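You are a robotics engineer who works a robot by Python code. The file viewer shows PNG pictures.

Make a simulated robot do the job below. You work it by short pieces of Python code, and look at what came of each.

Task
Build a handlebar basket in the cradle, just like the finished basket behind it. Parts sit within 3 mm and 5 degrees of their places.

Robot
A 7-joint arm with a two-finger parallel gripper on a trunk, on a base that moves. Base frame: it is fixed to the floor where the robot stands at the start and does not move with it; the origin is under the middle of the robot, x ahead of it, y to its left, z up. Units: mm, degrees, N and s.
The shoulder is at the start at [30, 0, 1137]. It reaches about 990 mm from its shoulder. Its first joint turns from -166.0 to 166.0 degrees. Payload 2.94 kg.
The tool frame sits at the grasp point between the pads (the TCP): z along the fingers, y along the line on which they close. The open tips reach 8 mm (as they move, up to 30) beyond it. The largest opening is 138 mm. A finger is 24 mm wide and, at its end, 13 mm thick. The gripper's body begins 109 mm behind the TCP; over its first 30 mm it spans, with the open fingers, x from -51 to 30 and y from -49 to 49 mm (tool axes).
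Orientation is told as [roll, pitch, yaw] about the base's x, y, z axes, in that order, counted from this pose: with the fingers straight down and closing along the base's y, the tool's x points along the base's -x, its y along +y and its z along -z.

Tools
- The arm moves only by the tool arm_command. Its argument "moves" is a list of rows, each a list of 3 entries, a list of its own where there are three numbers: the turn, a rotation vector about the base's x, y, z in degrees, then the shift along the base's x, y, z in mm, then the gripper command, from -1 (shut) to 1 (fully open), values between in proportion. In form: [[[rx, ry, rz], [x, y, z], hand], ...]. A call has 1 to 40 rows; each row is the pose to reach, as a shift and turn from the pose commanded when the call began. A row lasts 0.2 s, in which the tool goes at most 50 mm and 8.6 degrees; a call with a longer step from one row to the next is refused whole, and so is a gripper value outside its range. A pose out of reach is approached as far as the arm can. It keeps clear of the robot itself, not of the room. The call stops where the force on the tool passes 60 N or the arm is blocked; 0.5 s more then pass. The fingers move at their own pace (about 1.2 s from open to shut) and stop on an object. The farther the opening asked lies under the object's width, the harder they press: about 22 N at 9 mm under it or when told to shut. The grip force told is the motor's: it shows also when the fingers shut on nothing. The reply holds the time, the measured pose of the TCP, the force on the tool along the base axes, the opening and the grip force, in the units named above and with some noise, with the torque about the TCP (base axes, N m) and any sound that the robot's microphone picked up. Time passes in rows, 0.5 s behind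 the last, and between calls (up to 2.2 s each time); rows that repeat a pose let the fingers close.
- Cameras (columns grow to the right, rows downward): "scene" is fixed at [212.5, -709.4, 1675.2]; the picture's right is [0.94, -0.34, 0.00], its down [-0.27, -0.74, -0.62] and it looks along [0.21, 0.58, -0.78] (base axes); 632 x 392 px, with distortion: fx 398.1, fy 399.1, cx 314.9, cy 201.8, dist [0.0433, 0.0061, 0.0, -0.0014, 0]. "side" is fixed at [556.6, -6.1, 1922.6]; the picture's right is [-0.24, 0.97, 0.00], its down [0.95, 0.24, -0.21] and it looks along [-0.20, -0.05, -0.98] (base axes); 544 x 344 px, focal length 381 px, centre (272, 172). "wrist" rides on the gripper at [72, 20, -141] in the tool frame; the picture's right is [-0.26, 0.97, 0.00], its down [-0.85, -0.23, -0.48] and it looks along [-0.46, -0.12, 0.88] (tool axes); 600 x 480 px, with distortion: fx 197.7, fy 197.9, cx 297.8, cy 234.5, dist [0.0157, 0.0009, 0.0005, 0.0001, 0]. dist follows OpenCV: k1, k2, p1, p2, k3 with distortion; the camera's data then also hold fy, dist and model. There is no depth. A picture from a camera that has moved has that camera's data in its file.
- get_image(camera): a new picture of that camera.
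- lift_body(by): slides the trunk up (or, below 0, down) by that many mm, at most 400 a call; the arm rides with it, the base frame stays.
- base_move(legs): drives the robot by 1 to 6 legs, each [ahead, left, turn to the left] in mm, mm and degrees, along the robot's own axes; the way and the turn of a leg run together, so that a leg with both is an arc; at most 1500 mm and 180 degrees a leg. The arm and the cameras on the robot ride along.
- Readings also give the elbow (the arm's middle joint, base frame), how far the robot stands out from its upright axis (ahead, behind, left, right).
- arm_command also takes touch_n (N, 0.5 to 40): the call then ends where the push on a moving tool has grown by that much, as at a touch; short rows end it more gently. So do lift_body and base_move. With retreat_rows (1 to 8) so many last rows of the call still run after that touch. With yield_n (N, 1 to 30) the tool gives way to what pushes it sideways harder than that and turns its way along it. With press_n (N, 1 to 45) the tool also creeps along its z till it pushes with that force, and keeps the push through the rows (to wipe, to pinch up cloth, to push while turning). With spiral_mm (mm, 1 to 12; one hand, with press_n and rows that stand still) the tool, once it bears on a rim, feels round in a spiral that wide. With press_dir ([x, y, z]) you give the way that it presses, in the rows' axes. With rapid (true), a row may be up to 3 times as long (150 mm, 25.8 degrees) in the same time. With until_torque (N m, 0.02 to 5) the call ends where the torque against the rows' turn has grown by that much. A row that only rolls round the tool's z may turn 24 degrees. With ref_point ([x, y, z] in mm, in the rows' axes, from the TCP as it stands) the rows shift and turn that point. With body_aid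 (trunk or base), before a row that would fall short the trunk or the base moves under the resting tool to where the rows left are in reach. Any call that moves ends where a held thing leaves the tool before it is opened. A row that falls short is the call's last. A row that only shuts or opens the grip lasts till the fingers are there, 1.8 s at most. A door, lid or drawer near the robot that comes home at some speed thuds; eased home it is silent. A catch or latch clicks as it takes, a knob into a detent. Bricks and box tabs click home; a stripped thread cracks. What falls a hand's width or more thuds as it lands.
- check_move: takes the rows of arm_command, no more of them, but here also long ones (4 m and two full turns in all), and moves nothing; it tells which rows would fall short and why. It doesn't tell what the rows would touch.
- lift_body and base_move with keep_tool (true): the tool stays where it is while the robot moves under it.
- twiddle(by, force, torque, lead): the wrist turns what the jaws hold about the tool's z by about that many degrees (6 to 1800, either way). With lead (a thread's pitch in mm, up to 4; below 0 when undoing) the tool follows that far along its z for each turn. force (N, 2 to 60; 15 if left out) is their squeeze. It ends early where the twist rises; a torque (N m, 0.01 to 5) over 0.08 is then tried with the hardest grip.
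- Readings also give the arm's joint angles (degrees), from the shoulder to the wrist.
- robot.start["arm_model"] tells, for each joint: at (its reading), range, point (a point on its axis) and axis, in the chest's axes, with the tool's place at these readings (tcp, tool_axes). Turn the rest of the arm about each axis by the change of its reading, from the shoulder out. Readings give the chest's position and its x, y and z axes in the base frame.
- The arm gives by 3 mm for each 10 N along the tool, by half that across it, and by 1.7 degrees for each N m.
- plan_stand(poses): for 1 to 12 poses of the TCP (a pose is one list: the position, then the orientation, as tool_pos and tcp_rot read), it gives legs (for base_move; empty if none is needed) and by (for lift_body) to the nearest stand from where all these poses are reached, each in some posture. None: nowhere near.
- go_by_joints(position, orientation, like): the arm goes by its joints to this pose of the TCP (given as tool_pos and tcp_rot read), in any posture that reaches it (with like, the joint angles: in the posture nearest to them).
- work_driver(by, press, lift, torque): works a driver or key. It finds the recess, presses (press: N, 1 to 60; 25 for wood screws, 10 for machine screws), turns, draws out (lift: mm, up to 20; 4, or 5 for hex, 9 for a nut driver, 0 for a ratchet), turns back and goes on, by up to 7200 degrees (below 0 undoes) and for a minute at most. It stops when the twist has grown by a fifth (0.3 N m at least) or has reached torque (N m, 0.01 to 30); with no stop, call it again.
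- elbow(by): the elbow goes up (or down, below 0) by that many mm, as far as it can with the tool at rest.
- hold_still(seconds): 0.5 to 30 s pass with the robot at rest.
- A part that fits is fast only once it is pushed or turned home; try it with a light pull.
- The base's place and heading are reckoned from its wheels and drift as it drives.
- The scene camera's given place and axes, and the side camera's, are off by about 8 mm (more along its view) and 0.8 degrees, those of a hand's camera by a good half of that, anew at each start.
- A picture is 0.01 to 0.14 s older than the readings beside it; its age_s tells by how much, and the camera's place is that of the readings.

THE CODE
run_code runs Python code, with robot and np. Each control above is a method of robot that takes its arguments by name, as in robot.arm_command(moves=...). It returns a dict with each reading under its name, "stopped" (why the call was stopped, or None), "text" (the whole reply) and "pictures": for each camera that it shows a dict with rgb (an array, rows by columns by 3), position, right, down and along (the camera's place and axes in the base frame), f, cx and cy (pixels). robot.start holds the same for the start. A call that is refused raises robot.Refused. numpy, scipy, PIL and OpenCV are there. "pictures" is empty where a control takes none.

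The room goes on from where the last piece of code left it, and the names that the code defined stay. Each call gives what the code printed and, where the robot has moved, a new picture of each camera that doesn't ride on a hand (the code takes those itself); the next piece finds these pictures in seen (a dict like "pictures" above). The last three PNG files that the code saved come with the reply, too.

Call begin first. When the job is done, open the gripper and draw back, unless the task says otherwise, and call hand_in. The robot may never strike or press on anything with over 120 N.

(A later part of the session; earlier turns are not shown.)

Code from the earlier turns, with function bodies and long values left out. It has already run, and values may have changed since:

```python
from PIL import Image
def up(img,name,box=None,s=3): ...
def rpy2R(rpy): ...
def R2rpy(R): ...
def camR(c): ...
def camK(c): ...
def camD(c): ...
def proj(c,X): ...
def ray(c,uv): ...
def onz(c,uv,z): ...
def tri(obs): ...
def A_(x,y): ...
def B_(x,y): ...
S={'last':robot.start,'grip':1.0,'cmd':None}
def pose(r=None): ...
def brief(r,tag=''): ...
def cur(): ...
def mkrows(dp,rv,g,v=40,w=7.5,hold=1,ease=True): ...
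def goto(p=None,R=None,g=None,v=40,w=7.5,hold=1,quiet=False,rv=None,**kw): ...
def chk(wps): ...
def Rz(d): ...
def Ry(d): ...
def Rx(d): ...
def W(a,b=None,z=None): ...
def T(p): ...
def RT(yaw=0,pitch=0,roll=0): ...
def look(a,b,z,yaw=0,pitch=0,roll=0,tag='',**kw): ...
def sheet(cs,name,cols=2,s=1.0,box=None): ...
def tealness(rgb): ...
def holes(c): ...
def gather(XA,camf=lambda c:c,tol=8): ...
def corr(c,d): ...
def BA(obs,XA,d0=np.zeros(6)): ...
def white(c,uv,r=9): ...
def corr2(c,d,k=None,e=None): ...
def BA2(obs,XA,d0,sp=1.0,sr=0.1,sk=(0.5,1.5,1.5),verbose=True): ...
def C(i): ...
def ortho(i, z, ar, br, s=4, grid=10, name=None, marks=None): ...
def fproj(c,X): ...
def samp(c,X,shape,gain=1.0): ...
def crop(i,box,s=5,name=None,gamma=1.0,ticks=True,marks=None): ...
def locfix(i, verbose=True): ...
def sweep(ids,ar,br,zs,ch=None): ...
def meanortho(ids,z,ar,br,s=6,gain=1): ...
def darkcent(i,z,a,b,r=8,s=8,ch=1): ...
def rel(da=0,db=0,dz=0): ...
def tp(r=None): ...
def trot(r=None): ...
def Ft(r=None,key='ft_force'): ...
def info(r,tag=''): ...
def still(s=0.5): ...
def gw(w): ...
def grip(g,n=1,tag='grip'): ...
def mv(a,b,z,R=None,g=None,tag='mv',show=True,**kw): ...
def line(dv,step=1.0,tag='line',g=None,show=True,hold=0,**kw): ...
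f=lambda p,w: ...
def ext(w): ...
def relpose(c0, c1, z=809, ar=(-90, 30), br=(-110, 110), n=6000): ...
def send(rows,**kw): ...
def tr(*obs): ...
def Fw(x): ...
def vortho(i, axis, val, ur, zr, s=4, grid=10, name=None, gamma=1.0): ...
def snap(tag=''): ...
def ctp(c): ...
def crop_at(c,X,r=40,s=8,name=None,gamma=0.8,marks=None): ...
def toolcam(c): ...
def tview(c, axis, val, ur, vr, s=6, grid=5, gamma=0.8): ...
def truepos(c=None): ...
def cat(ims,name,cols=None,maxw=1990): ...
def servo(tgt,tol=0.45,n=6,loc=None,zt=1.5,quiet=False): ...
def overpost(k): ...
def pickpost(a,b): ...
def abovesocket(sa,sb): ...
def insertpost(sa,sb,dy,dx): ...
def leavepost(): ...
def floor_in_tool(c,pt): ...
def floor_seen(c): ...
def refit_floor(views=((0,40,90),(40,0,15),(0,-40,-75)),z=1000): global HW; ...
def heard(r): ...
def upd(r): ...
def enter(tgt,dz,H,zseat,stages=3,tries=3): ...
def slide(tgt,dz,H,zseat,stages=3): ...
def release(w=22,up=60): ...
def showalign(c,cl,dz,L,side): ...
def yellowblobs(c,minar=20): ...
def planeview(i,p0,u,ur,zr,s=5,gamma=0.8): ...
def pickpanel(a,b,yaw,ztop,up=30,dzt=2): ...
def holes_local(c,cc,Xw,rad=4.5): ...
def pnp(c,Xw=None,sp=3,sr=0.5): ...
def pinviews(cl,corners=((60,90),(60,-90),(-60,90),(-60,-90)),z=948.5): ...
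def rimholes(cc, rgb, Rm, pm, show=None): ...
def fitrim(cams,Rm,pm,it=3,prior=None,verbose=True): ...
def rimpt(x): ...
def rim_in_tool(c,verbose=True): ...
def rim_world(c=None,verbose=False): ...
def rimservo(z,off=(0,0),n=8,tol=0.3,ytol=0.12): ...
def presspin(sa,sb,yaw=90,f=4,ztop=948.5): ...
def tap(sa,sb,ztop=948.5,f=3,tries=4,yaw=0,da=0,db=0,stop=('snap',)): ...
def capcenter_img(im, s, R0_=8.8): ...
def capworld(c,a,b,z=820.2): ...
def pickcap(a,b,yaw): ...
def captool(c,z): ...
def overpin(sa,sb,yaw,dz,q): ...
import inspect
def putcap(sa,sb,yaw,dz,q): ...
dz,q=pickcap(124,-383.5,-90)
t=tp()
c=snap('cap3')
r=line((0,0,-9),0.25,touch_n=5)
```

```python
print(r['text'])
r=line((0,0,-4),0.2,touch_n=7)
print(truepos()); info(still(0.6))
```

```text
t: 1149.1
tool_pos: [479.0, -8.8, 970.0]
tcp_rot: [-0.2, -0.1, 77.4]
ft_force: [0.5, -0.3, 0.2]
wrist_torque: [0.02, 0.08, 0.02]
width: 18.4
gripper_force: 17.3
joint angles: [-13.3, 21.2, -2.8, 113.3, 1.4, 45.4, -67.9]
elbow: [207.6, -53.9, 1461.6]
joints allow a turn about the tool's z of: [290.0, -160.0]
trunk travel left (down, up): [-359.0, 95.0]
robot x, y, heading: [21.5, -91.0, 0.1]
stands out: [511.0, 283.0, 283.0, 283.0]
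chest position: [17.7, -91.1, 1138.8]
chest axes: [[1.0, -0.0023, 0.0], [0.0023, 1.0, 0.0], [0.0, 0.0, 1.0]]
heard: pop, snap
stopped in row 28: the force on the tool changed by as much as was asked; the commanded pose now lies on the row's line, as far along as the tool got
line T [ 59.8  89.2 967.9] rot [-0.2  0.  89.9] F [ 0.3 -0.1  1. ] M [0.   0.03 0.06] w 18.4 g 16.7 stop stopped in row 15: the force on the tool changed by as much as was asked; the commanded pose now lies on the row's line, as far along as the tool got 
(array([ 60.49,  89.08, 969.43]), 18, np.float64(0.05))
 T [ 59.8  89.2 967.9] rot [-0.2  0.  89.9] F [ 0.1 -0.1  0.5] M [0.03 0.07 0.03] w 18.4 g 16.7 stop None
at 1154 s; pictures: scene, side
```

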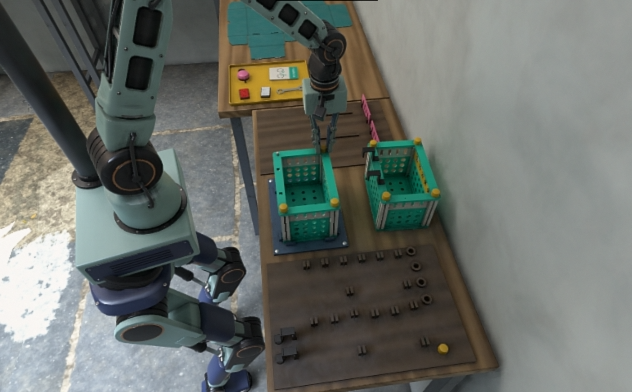

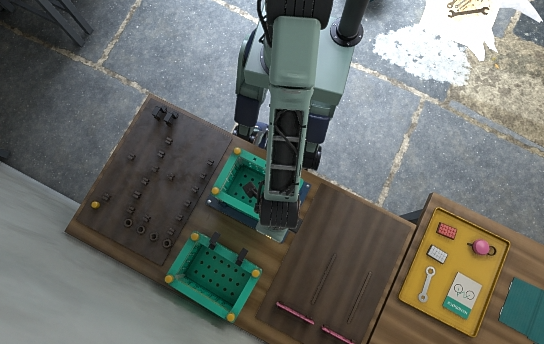

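```python
def pulltest(n=7,lim=3.0):
    c0=snap('pull0'); p0=truepos(c0)[0]; print(p0); tot=0
    for k in range(n):
        r=line((0,0,0.4),0.2,hold=3,show=False); tot+=0.4; c=snap('pull'); F=Ft(r,'mean force' if 'mean force' in r else 'ft_force'); print(k,tp(r).round(1),(truepos(c)[0]-p0).round(2),F.round(2),r['width'])
        if F[2]<-lim or heard(r): break
    return tot,c0,c
tot,c0,c=pulltest()
r=line((0,0,-tot),0.2,touch_n=6,hold=2); print(truepos())
```

```text
[ 60.45  89.2  969.4 ]
0 [ 59.7  89.2 967.9] [ 0.07 -0.08  0.06] [ 0.66 -0.09  0.44] 18.4
1 [ 59.7  89.2 967.9] [ 0.12 -0.01 -0.02] [0.23 0.02 0.38] 18.4
2 [ 59.7  89.2 968.1] [-0.06 -0.16  0.35] [-0.22 -0.16 -2.42] 18.4
3 [ 60.3  88.8 969.5] [-0.3  -0.19  0.57] [-0.15 -0.05 -2.42] 18.4
4 [ 60.3  88.8 969.5] [-0.3  -0.25  0.55] [-0.21 -0.21 -2.61] 18.4
5 [ 60.3  88.8 969.5] [-0.34 -0.14  0.54] [ 0.13 -0.26 -2.69] 18.4
6 [ 60.7  88.8 969.8] [ 0.08 -0.55  0.61] [-1.43 -1.47 -5.05] 18.4
line T [ 61.2  90.6 969.6] rot [-0.2  0.  89.9] F [ 0.6 -0.  -0.6] M [-0.01  0.05  0.04] w 18.4 g 16.9 stop None 
(array([ 60.64,  89.  , 969.49]), 18, np.float64(0.05))
at 1165 s; pictures: scene, side
```

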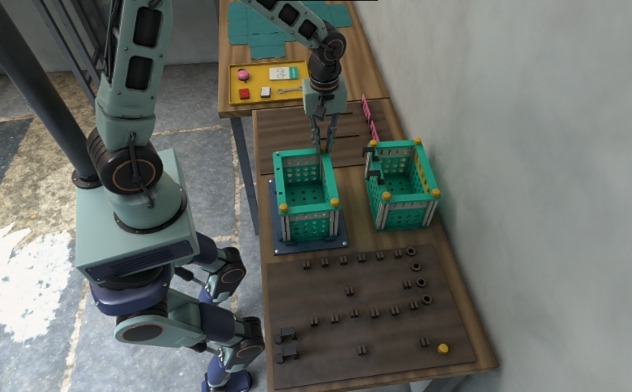

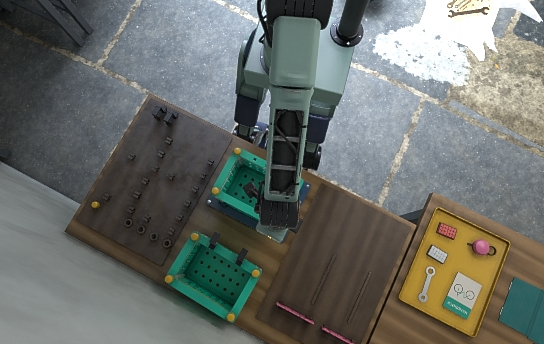

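```python
r=grip(gw(30),2)
r=line((0,0,25),4,touch_n=4,hold=1)
c=snap('cap3 done'); print(floor_seen(c),truepos(c))
t=tp(); mv(t[0],t[1],1030,g=gw(34),show=False); mv(100,-200,1030,RT(0)); mv(190,-408,1030,RT(0))
r=mv(246,-408,1030,RT(0),v=5,touch_n=4)
c=snap('over cap4'); Image.fromarray(c['rgb']).resize((1200,960),Image.BICUBIC).save('a.png')
```

```text
grip T [ 61.2  90.6 969.6] rot [-0.2  0.  89.9] F [ 0.2 -0.2 -0.2] M [ 0.03 -0.03  0.01] w 30.4 g 0.1 stop None 
line T [ 61.6  89.5 994.5] rot [-0.2  0.  89.9] F [-0.2  0.5  0. ] M [ 0.02 -0.01  0.01] w 30.4 g 0.0 stop None 
[  0.74   0.2  811.21   0.17  18.  ] (array([ 60.36,  88.56, 995.02]), 18, np.float64(0.05))
mv T [ 100.8 -199.9 1032. ] rot [0.1 0.1 0.2] F [-0.7  0.1  0.6] M [0.01 0.   0.03] w 34.3 g 0.0 stop None 
mv T [ 188.7 -409.6 1028.4] rot [0.2 0.3 0.4] F [-0.7  0.1 -0.7] M [ 0.03 -0.    0.01] w 34.3 g 0.1 stop None 
mv T [ 244.  -407.9 1028.8] rot [ 0.  -0.2  0.3] F [-0.4  0.1  0. ] M [ 0.02 -0.01  0.01] w 34.3 g 0.0 stop None
at 1177 s; pictures: scene, side, a.png
```

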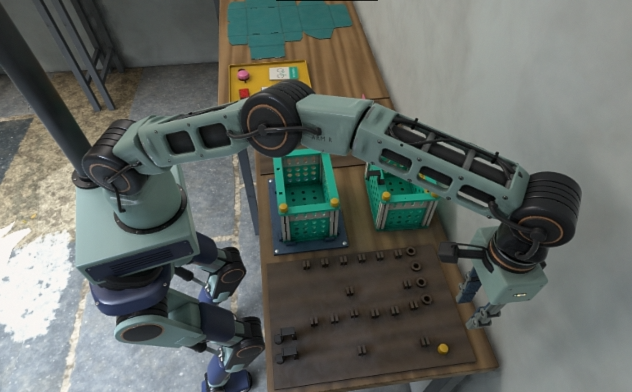

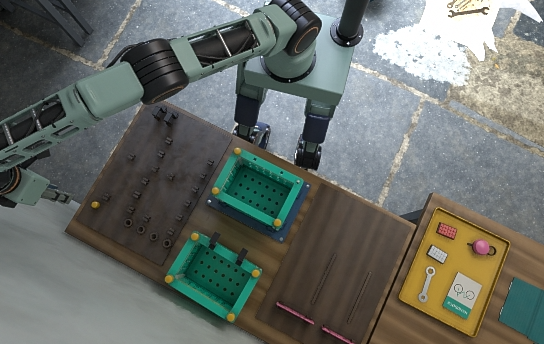

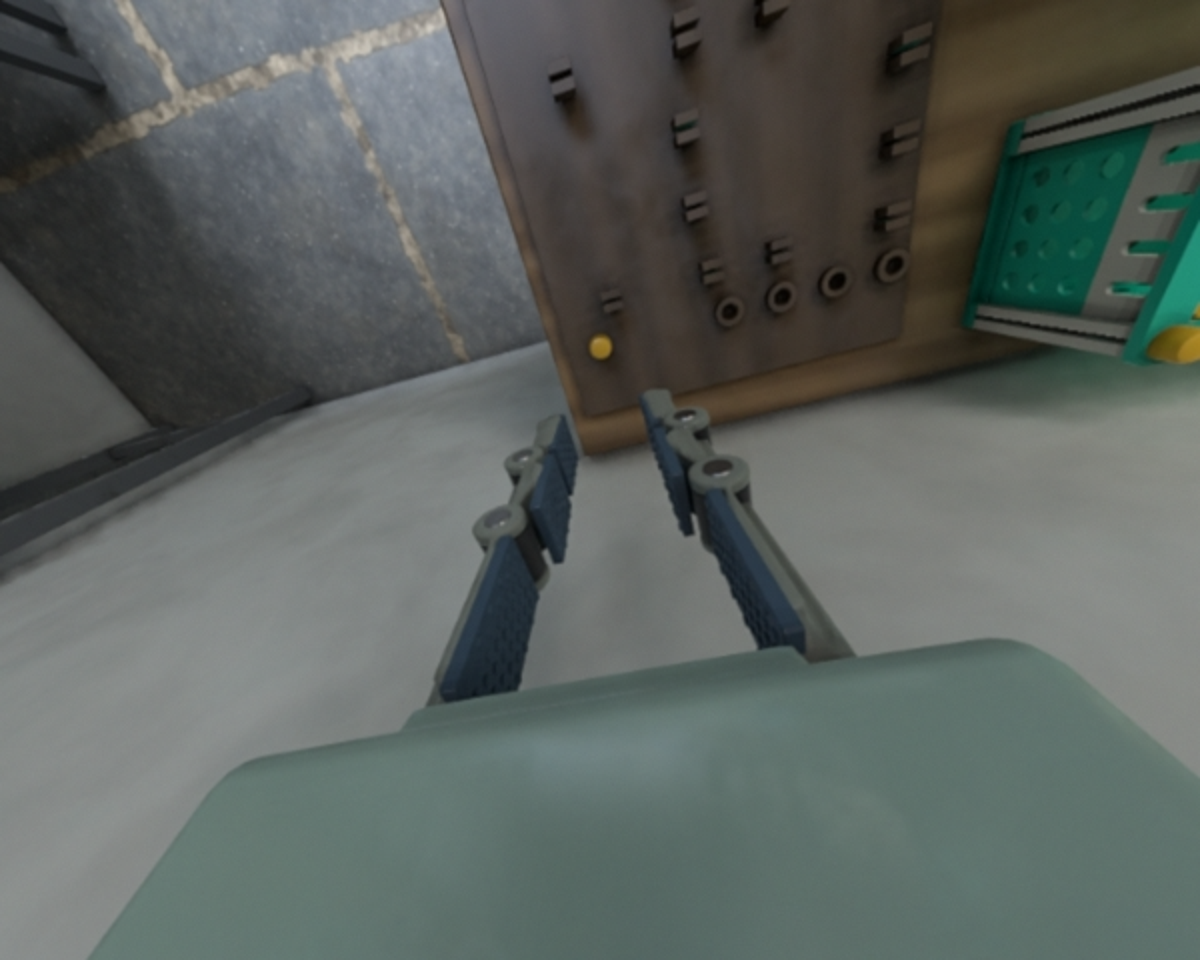

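```python
dz,q=pickcap(246,-408,0)
```

```text
cap at [ 248.03 -408.66] 9.03988508502583
mv T [ 247.4 -407.6  838.3] rot [ 0.2  0.  -0.3] F [-0.1 -0.   0. ] M [0.01 0.   0.01] w 34.3 g 0.1 stop None 
grip T [ 247.3 -407.8  838.5] rot [-0.2  0.  -0. ] F [-0.1  0.4  0.1] M [-0.01 -0.04  0.01] w 23.2 g 0.0 stop None 
grip T [ 247.4 -407.7  838.4] rot [-0.1  0.  -0. ] F [-0.   0.1  0. ] M [-0.01 -0.01  0.02] w 19.0 g 19.7 stop None 
dz 17.31325706181451 cap in tool [-0.16  0.3 ] 8.638126021787198
at 1185 s; pictures: scene, side, a.png
```

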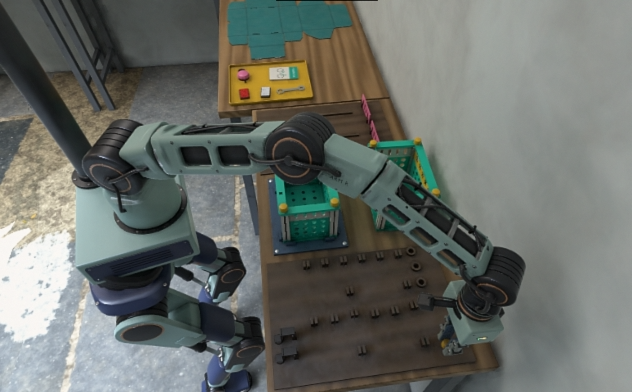

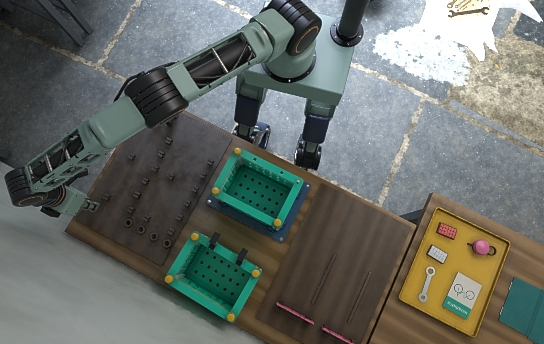

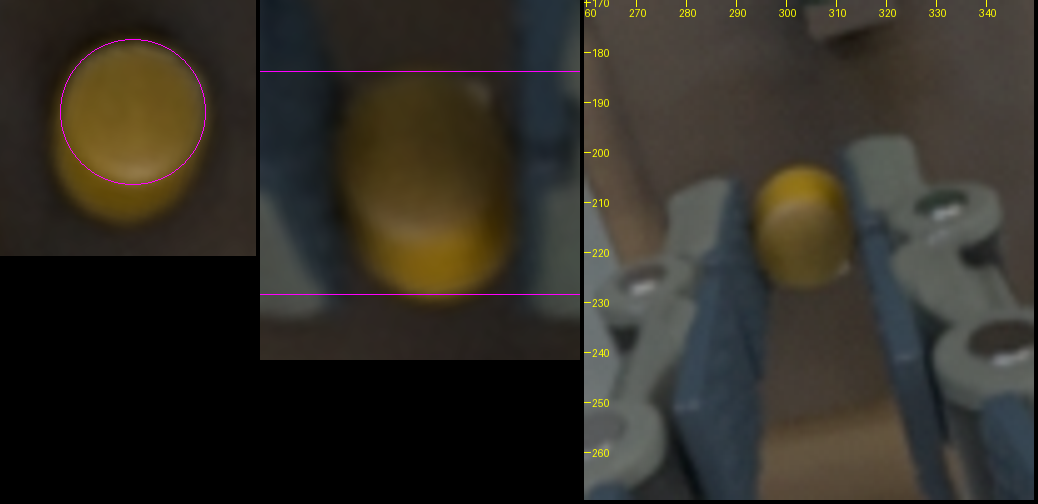

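```python
t=tp(); mv(t[0],t[1],1025,v=30,show=False); mv(100,-300,1025,RT(0),v=30,show=False); mv(0,0,1025,RT(45),v=30)
tg,r=putcap(-60,90,90,dz,q)
c=snap('cap4'); crop(c,(220,150,400,330),4,'a.png',0.8)
```

```text
mv T [  -0.6    0.2 1026.2] rot [ 0.2 -0.1 45.3] F [0.6 0.4 0.7] M [0.02 0.02 0.02] w 19.0 g 20.1 stop None 
[  0.07   0.75 811.17  -0.05  12.  ] (array([ -59.17,   90.5 , 1002.66]), 12, np.float64(0.05))
  servo [ -59.12   90.52 1002.65] 12 0.06 err [ -0.07   0.07 -18.84]
  servo [-59.55  92.2  983.12] 12 0.04 err [ 0.35 -1.6   0.69]
  servo [-58.87  90.45 983.43] 12 0.05 err [-0.33  0.15  0.38]
   SOUND (1205.5, ['heard: pop'], array([-59.,  89., 975.]))
line T [-58.8  89.  974.9] rot [-0.2  0.1 89.9] F [-1.1  0.8 -0.5] M [ 0.01  0.03 -0.04] w 19.0 g 20.0 stop None heard: pop
(array([-58.24,  88.98, 975.35]), 12, np.float64(0.05)) target [-59.2  90.6] pin meet 979.8132570618145 seat 969.0132570618146
at 1206 s; pictures: scene, side, a.png
```

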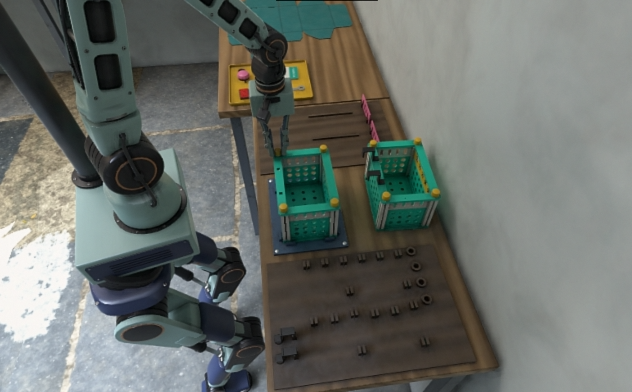

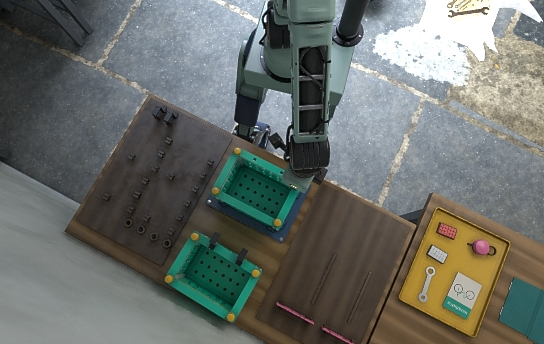

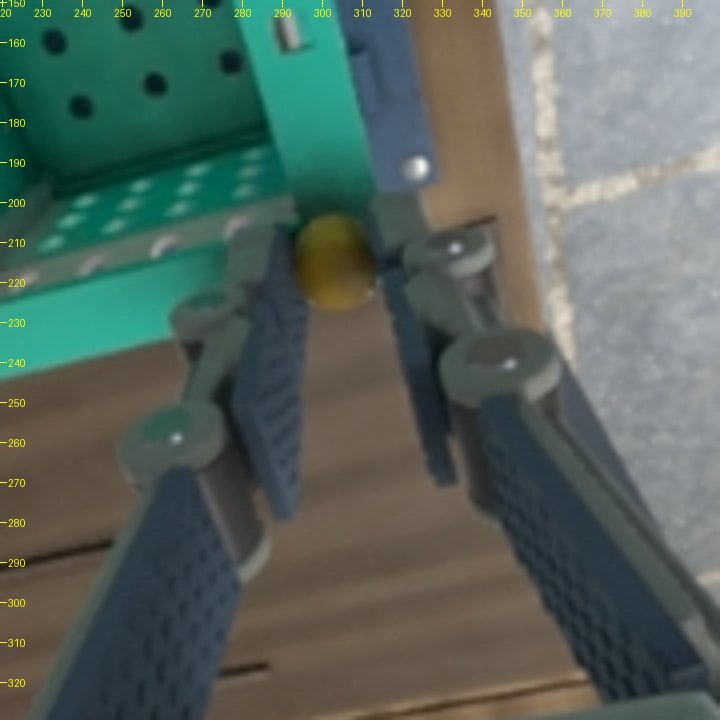

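```python
r=line((-0.7,0.9,-1),0.3,hold=2); print(truepos())
r=line((0,0,-8),0.25,touch_n=5)
print(truepos()); info(still(0.6))
```

```text
line T [-60.3  89.7 972.7] rot [-0.2  0.1 89.9] F [-0.4 -0.2 -0.4] M [-0.    0.01  0.02] w 19.0 g 20.6 stop None 
(array([-59.48,  90.6 , 973.61]), 12, np.float64(0.04))
   SOUND (1212.8, ['heard: snap, snap'], array([-59.,  89., 968.]))
line T [-59.5  89.4 968.5] rot [-0.1  0.1 89.8] F [-0.1 -0.2  0.2] M [-0.02 -0.    0.  ] w 19.0 g 20.2 stop stopped in row 26: the force on the tool changed by as much as was asked; the commanded pose now lies on the row's line, as far along as the tool got heard: snap, snap
(array([-58.94,  90.15, 969.29]), 12, np.float64(0.04))
 T [-59.5  89.5 968.5] rot [-0.1  0.2 89.8] F [ 0.4 -1.5 -0.1] M [-0.06  0.05 -0.05] w 19.0 g 20.0 stop None
at 1213 s; pictures: scene, side
```

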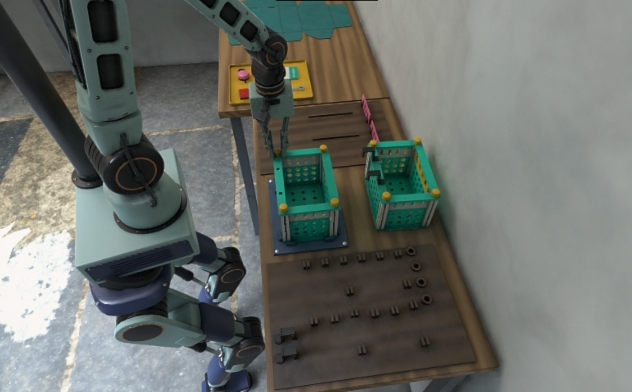

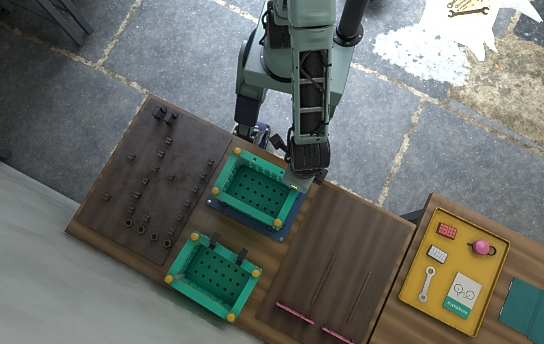

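```python
tot,c0,c=pulltest(n=6,lim=3.0)
r=line((0,0,-tot),0.2,touch_n=6,hold=2); print(truepos())
r=grip(gw(30),2)
r=line((0,0,25),4,touch_n=4,hold=1)
c=snap('cap4 done'); print(floor_seen(c),truepos(c))
```

```text
[-59.11  90.11 969.28]
0 [-59.7  89.5 968.5] [-0.21  0.44 -0.17] [ 2.09 -3.14 -0.01] 19.0
1 [-59.6  89.4 968.5] [-0.15 -0.12 -0.07] [ 0.24 -0.88 -3.11] 19.0
line T [-59.6  89.4 968.5] rot [-0.2  0.  89.9] F [ 0.1 -0.2 -0.1] M [-0.01  0.01 -0.04] w 19.0 g 20.2 stop None 
(array([-59.17,  90.04, 969.2 ]), 12, np.float64(0.05))
grip T [-59.6  89.4 968.5] rot [-0.2  0.  89.9] F [ 0.  -0.1 -0.1] M [-0.02  0.02 -0.01] w 29.9 g 0.1 stop None 
line T [-61.1  89.2 994.1] rot [-0.2  0.  89.9] F [ 0.4 -1.2 -0.8] M [-0.01 -0.03 -0.01] w 29.9 g 0.1 stop None 
[ -0.06   1.11 811.58   0.03  12.  ] (array([-60.32,  89.62, 994.4 ]), 12, np.float64(0.06))
at 1220 s; pictures: scene, side
```

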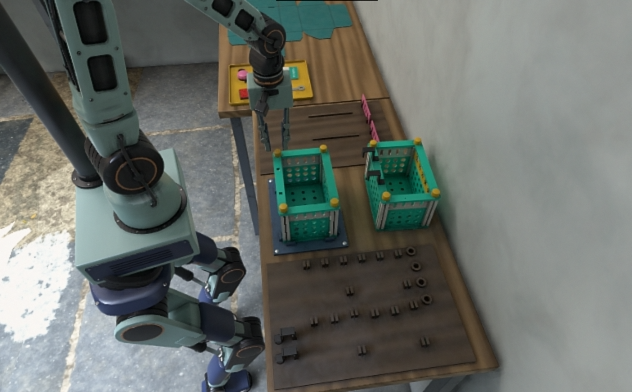

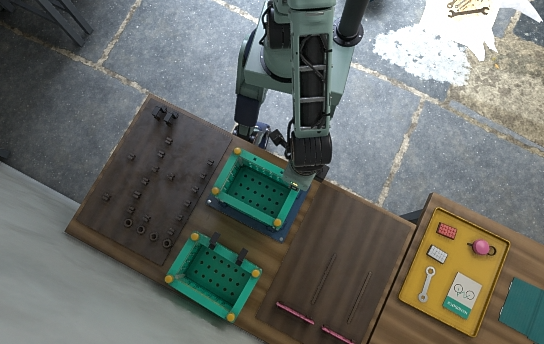

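```python
t=tp(); mv(t[0],t[1],1030,g=gw(80),show=False); mv(-20,-100,1030,RT(0),show=False)
ids=[]
mv(-70,-360,1030,RT(-45),show=False)
for (a,b,z,yaw) in [(-80,-362,910,-90),(-80,-320,890,-90),(-60,-362,900,0),(-20,-362,890,0)]:
    t=tp(); mv(t[0],t[1],max(t[2],z),show=False); mv(a,b,max(t[2],z),RT(yaw),v=25,show=False); mv(a,b,z,RT(yaw),v=15,hold=2)
    c=snap('hooks'); ids.append(c['id'])
print(ids)
cat([Image.fromarray(C(i)['rgb']).resize((900,720),Image.BICUBIC) for i in ids],'a.png',2)
```

```text
mv T [ -79.6 -360.7  911.1] rot [  0.1  -0.1 -89.7] F [ 0.2 -0.   0.1] M [ 0.01  0.   -0.02] w 79.8 g 0.1 stop None 
mv T [ -79.5 -319.3  890.5] rot [  0.    0.2 -90.2] F [-0.3  0.3 -0.3] M [ 0.    0.   -0.04] w 79.8 g 0.1 stop None 
mv T [ -59.4 -361.7  900.6] rot [ 0.1 -0.1  0.1] F [-0.1 -0.5 -0.1] M [ 0.04 -0.    0.03] w 79.8 g 0.1 stop None 
mv T [ -21.5 -362.1  890.7] rot [0.  0.2 0.1] F [ 0.1 -0.  -0.4] M [ 0.01 -0.03 -0.03] w 79.8 g 0.1 stop None 
[394, 395, 396, 397]
at 1242 s; pictures: scene, side, a.png
```

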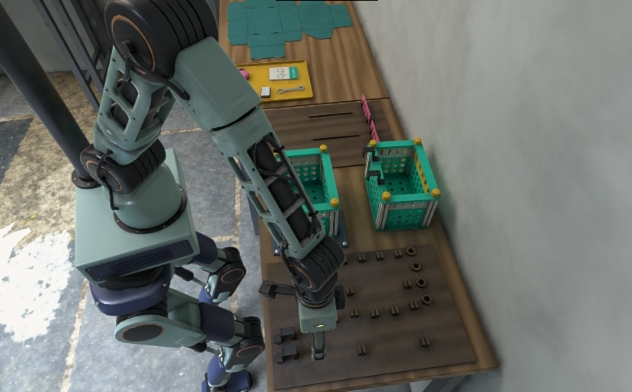

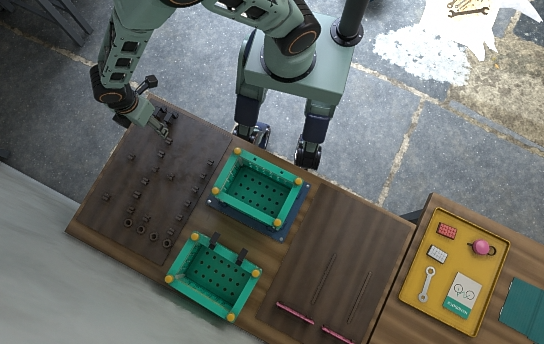

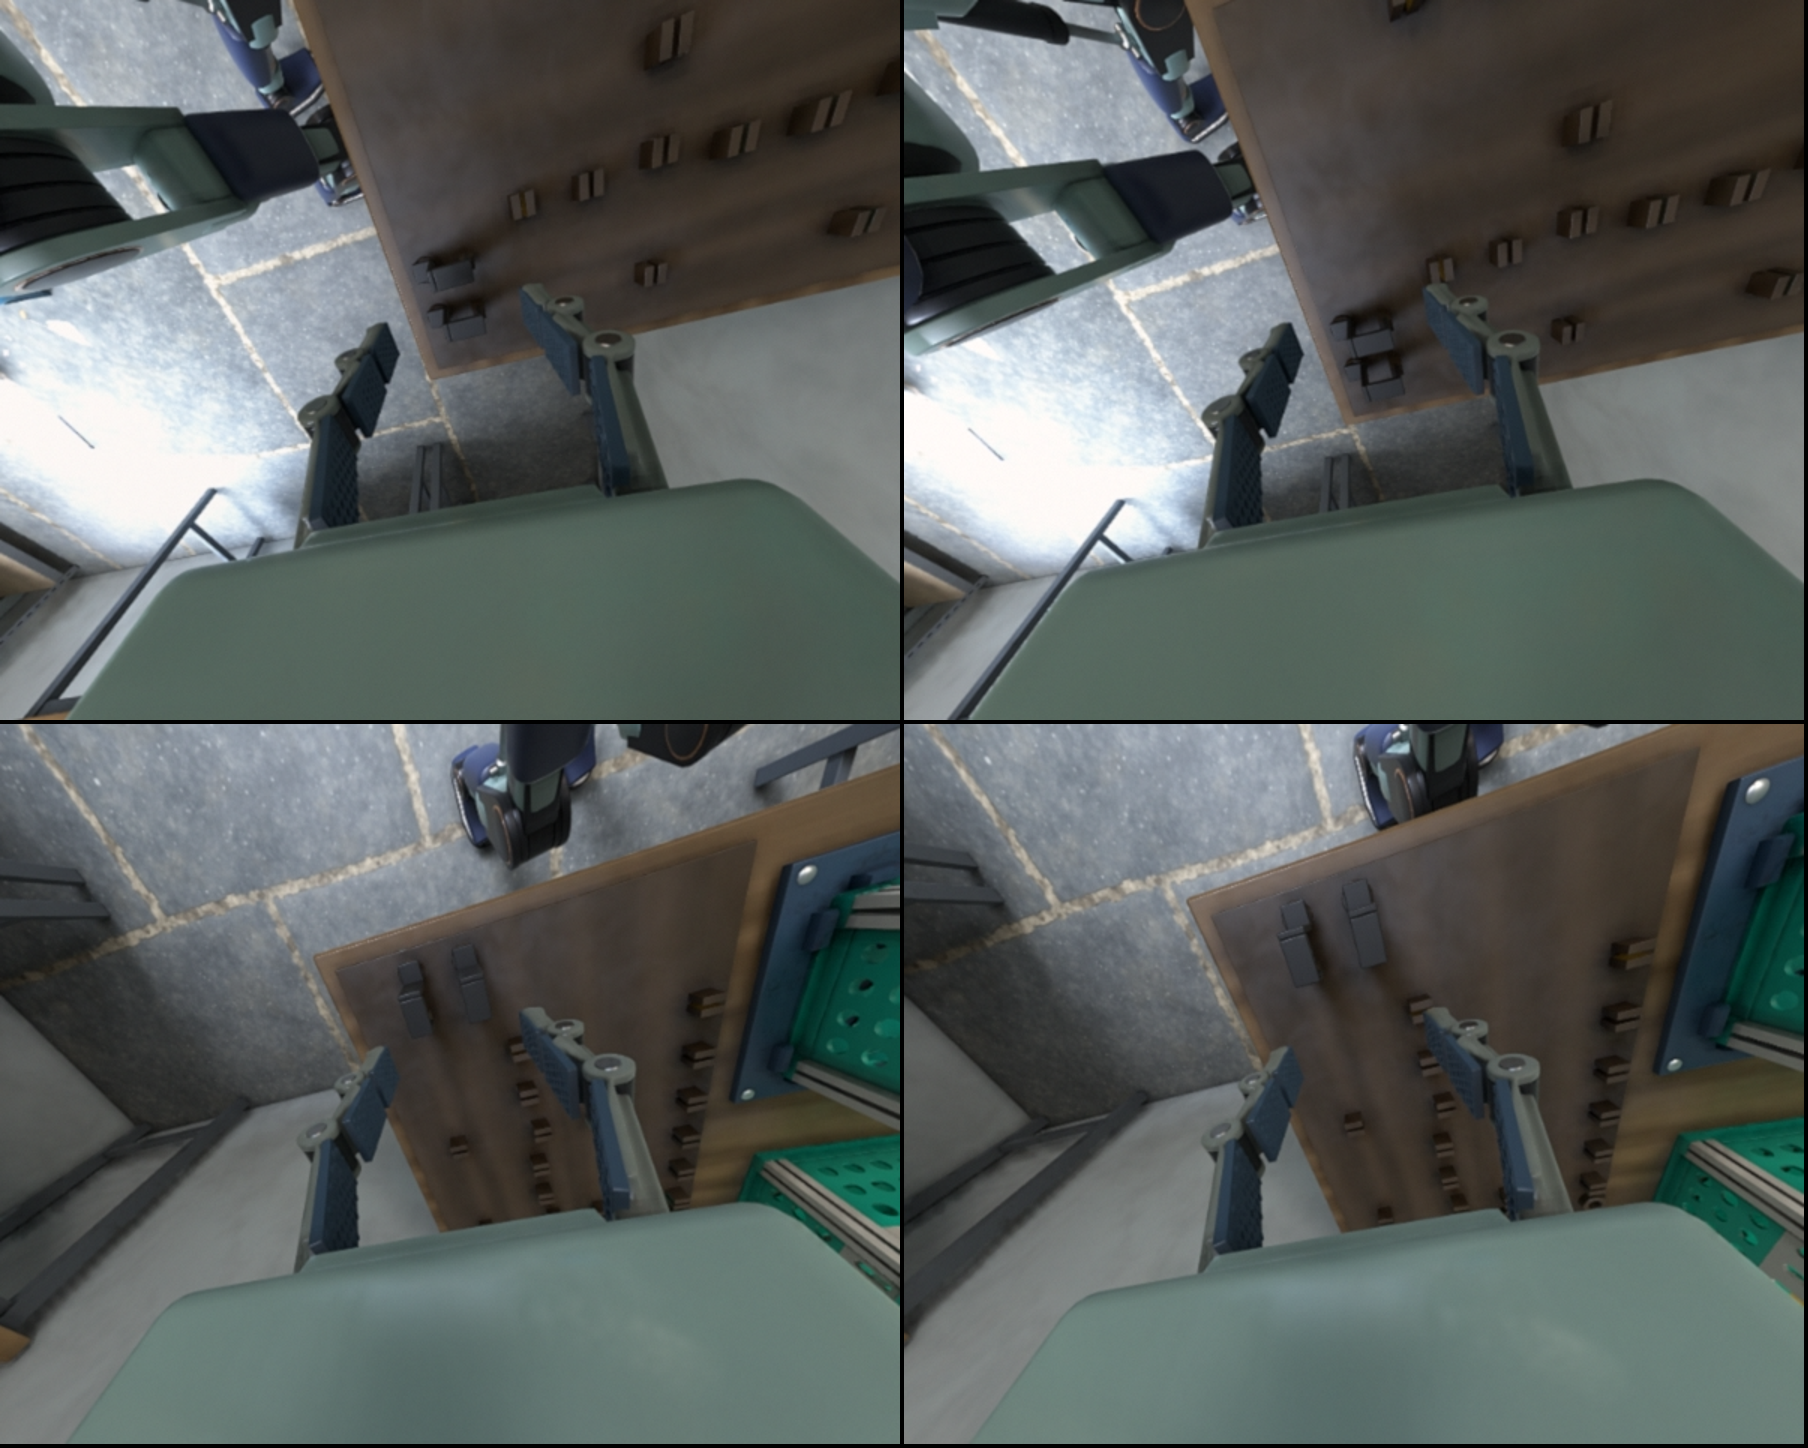

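```python
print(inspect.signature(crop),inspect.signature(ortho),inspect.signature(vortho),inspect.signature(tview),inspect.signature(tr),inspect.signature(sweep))
ims=[crop(C(394),(260,155,340,235),11,None,0.6),crop(C(395),(270,195,350,275),11,None,0.6),crop(C(396),(250,135,340,220),10,None,0.6),crop(C(397),(240,95,330,185),10,None,0.6)]
cat(ims,'a.png',2)
```

```text
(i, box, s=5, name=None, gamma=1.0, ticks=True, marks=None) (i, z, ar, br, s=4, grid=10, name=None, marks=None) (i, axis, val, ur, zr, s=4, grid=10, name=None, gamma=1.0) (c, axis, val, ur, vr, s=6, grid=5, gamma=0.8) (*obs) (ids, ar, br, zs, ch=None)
at 1242 s; pictures: a.png
```

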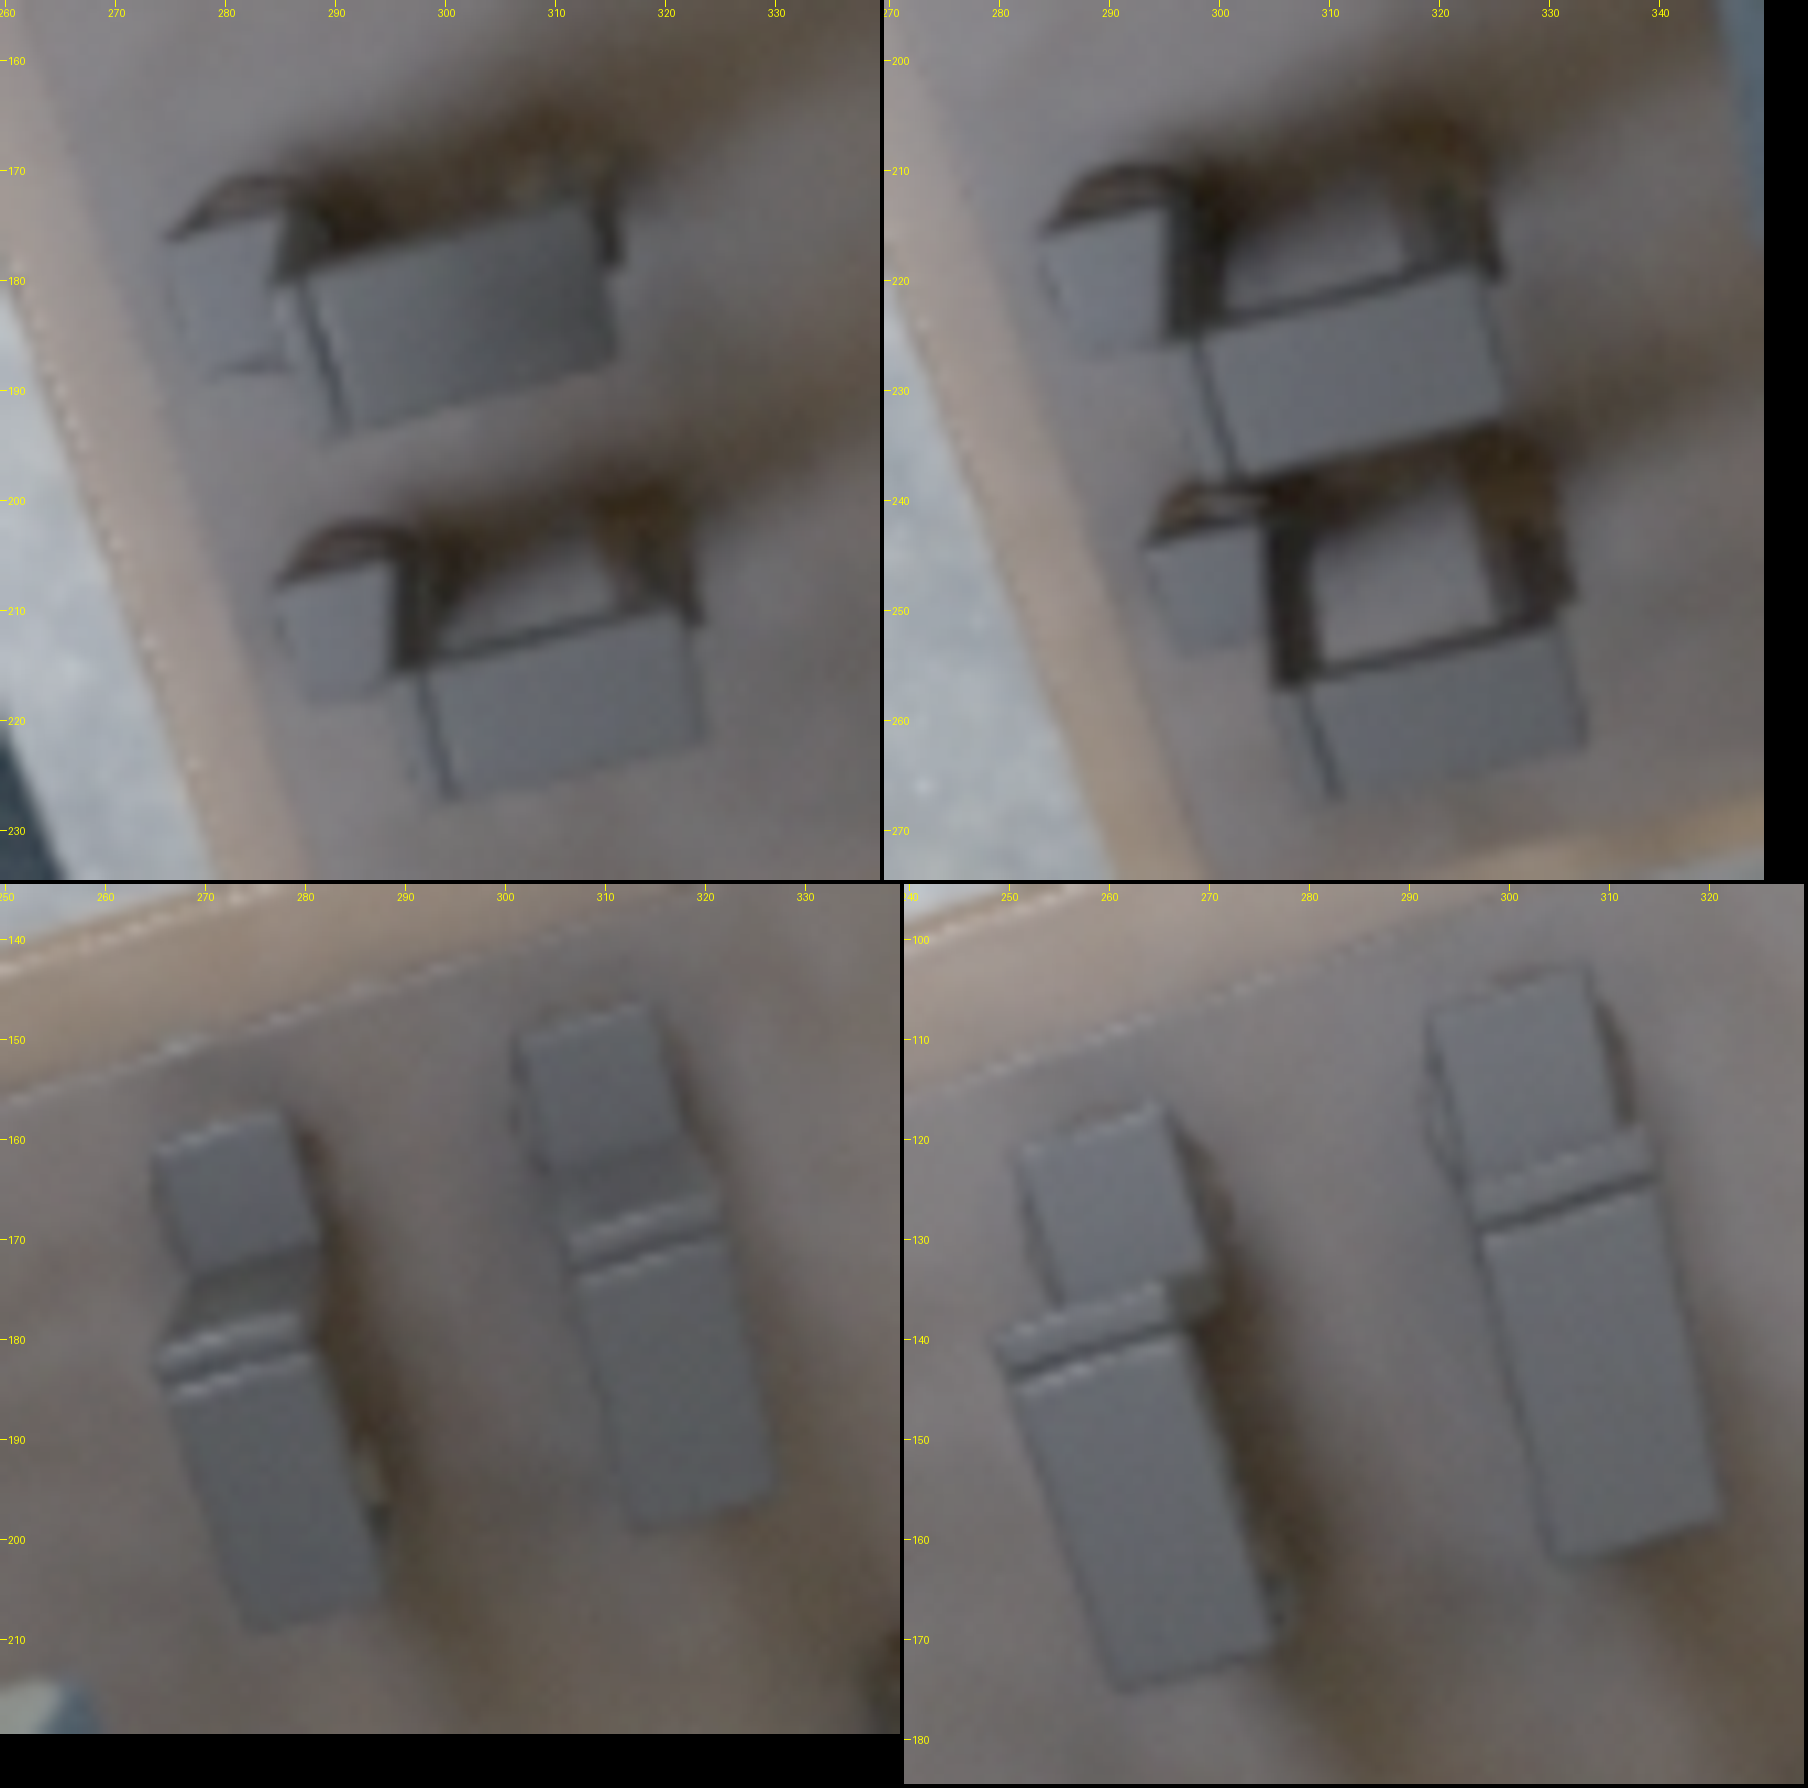

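```python
A={'foot+b':((397,(308.3,102.3)),(396,(315.0,146.0)),(394,(274.7,176.3)),(395,(283.7,216))),
'foot-b':((397,(291.7,107.2)),(396,(300.8,150.0)),(394,(277.8,189.2)),(395,(287.3,227.5))),
'line+b':((397,(315,123.7)),(396,(322,169)),(394,(287,179.8)),(395,(298,225))),
'line-b':((397,(296.8,129.3)),(396,(306.5,173.2)),(394,(290.5,194)),(395,(301.3,238.3))),
'far+b':((397,(321.3,157.5)),(396,(327,195.6)),(394,(313,172.5)),(395,(323.5,219))),
'far-b':((397,(304,162.8)),(396,(312.7,199.7)),(394,(315.7,187.3)),(395,(326.3,232.5)))}
B={'foot+b':((397,(265.5,116)),(396,(277.8,156.5)),(394,(284.5,207.8)),(395,(293.2,244.2))),
'foot-b':((397,(250.3,121)),(396,(264.5,161.2)),(394,(287.5,219)),(395,(296,254.3))),
'line+b':((397,(267.5,138.5)),(396,(280.7,180.5)),(394,(297.7,215.3)),(395,(307.8,256.8))),
'line-b':((397,(249.8,144.3)),(396,(265.5,184.8)),(394,(300.5,227.2)),(395,(310.3,267.3))),
'far+b':((397,(276.7,171)),(396,(288,206.5)),(394,(321.3,209.8)),(395,(330.5,251.3))),
'far-b':((397,(260.3,175.8)),(396,(274,210)),(394,(323.8,221.8)),(395,(333.3,262.3)))}
for H in (A,B):
    for k,v in H.items(): print(k,tr(*v))
ims=[vortho(395,'b',-330,(-120,-40),(800,870),10,10,None,0.6),vortho(395,'b',-377,(-120,-40),(800,870),10,10,None,0.6)]
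cat(ims,'a.png',2)
```

```text
foot+b (array([-106. , -334.7,  818.1]), array([0.8, 0.9, 0.5, 0.4]))
foot-b (array([-106.5, -350.1,  819. ]), array([0.7, 0.7, 0. , 0.5]))
line+b (array([ -88.9, -334.8,  851.8]), array([0.8, 0.7, 0.1, 0.4]))
line-b (array([ -89.2, -349.7,  853.5]), array([1. , 0.8, 0.3, 0.5]))
far+b (array([ -62.3, -335.1,  851.4]), array([0.5, 0.6, 0.5, 0.6]))
far-b (array([ -62.6, -350.1,  852.9]), array([0.4, 0.5, 0.6, 0.5]))
foot+b (array([-106.3, -375.7,  817. ]), array([0.6, 0.9, 0.3, 0.5]))
foot-b (array([-106.3, -390.4,  819.6]), array([0.7, 0.5, 0.1, 0.1]))
line+b (array([ -88.7, -375.2,  852.1]), array([0.9, 1. , 0.2, 0.6]))
line-b (array([ -89. , -390.6,  852. ]), array([1.2, 0.6, 0.3, 0.3]))
far+b (array([ -62.1, -375.8,  851.5]), array([0.7, 0.5, 0.2, 0.5]))
far-b (array([ -62.1, -391.2,  851.4]), array([0.6, 0.4, 0.3, 0.3]))
at 1242 s; pictures: a.png
```

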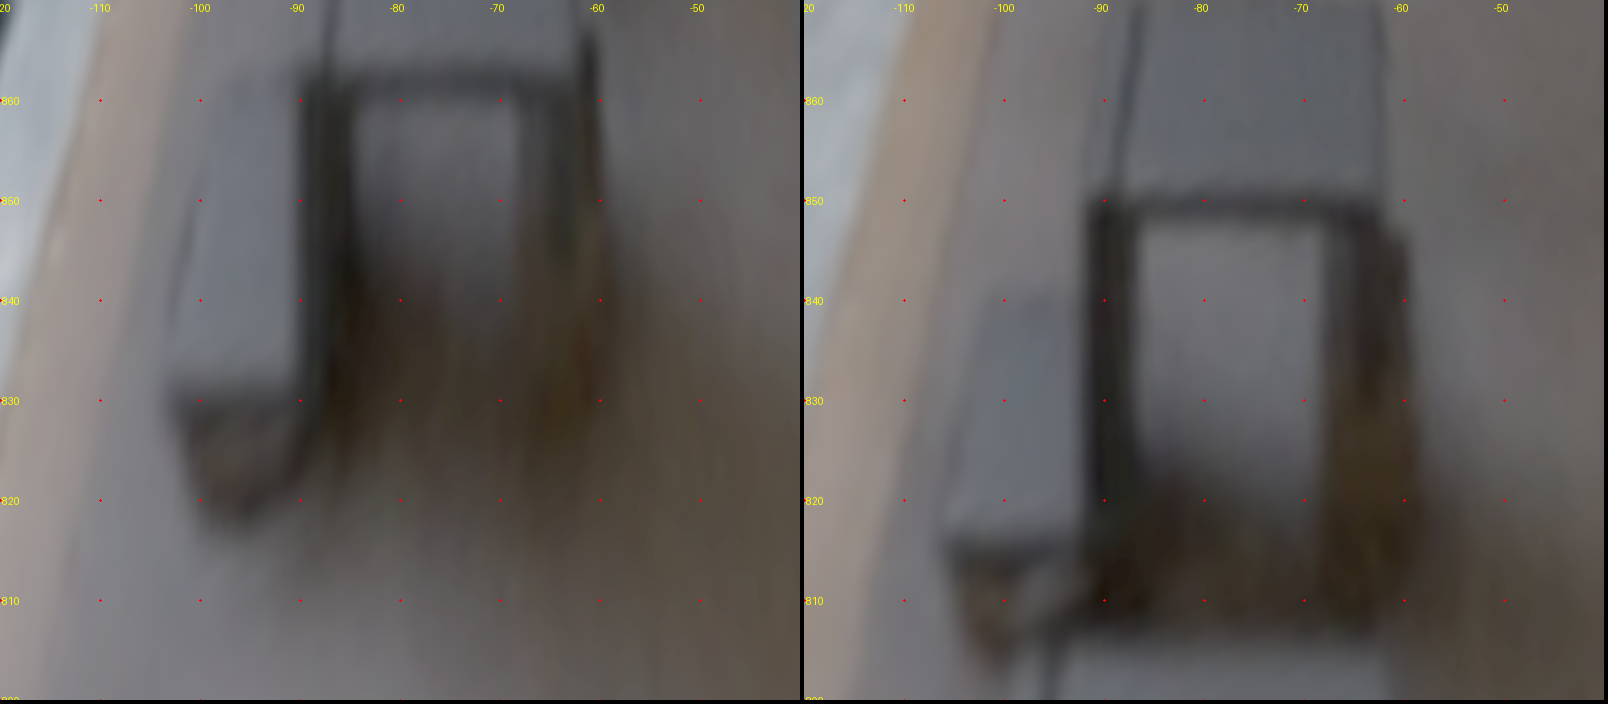

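```python
t=tp(); mv(t[0],t[1],1030,show=False); mv(100,-150,1030,RT(0),g=gw(80),show=False)
ids=[]
for (a,b,z,yaw) in [(175,-60,1015,-90),(175,10,1015,-90),(175,70,1015,90),(175,0,1015,90),(150,6,1015,180)]:
    if yaw==90 and b==70: mv(a,40,1030,RT(0),show=False)
    mv(a,b,z,RT(yaw),v=25,hold=2)
    c=snap('fin hooks'); ids.append(c['id'])
print(ids, S['last']['text'])
cat([Image.fromarray(C(i)['rgb'][:330]).resize((900,495),Image.BICUBIC) for i in ids],'a.png',2)
```

```text
mv T [ 175.6  -59.8 1014.4] rot [ -0.1  -0.1 -90. ] F [-0.1 -0.  -0.6] M [ 0.01 -0.03  0.03] w 79.8 g 0.0 stop None 
mv T [ 174.6    9.  1014.5] rot [ -0.1  -0.1 -90. ] F [ 0.1  0.6 -0.5] M [0.   0.   0.01] w 79.8 g 0.0 stop None 
mv T [ 174.4   70.2 1015.7] rot [-0.2  0.2 89.8] F [0.2 0.5 0.1] M [-0.01 -0.02  0.  ] w 79.8 g 0.2 stop None 
mv T [ 173.9    1.1 1015.2] rot [-0.2  0.1 89.7] F [0.3 0.  0.1] M [ 0.02 -0.02 -0.03] w 79.8 g 0.1 stop None 
mv T [ 149.5    5.4 1014.6] rot [   0.1    0.1 -179.9] F [ 0.1 -0.3 -0.1] M [ 0.02 -0.03 -0.02] w 79.8 g 0.0 stop None 
[398, 399, 400, 401, 402] t: 1262.5
tool_pos: [546.8, -110.8, 1014.6]
tcp_rot: [0.1, 0.1, 167.6]
ft_force: [-0.2, 0.4, -0.6]
mean force: [0.01, -0.27, -0.13]
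wrist_torque: [0.01, -0.03, -0.02]
width: 79.8
gripper_force: 0.0
joint angles: [32.7, 31.2, 41.4, 97.4, -23.5, 60.3, -151.4]
elbow: [239.8, -185.8, 1436.4]
joints allow a turn about the tool's z of: [360.0, -50.0]
trunk travel left (down, up): [-360.0, 94.0]
robot x, y, heading: [21.5, -91.0, 0.1]
stands out: [620.0, 283.0, 283.0, 283.0]
chest position: [18.7, -92.2, 1139.6]
chest axes: [[1.0, -0.0023, 0.0], [0.0023, 1.0, 0.0], [0.0, 0.0, 1.0]]
at 1263 s; pictures: scene, side, a.png
```

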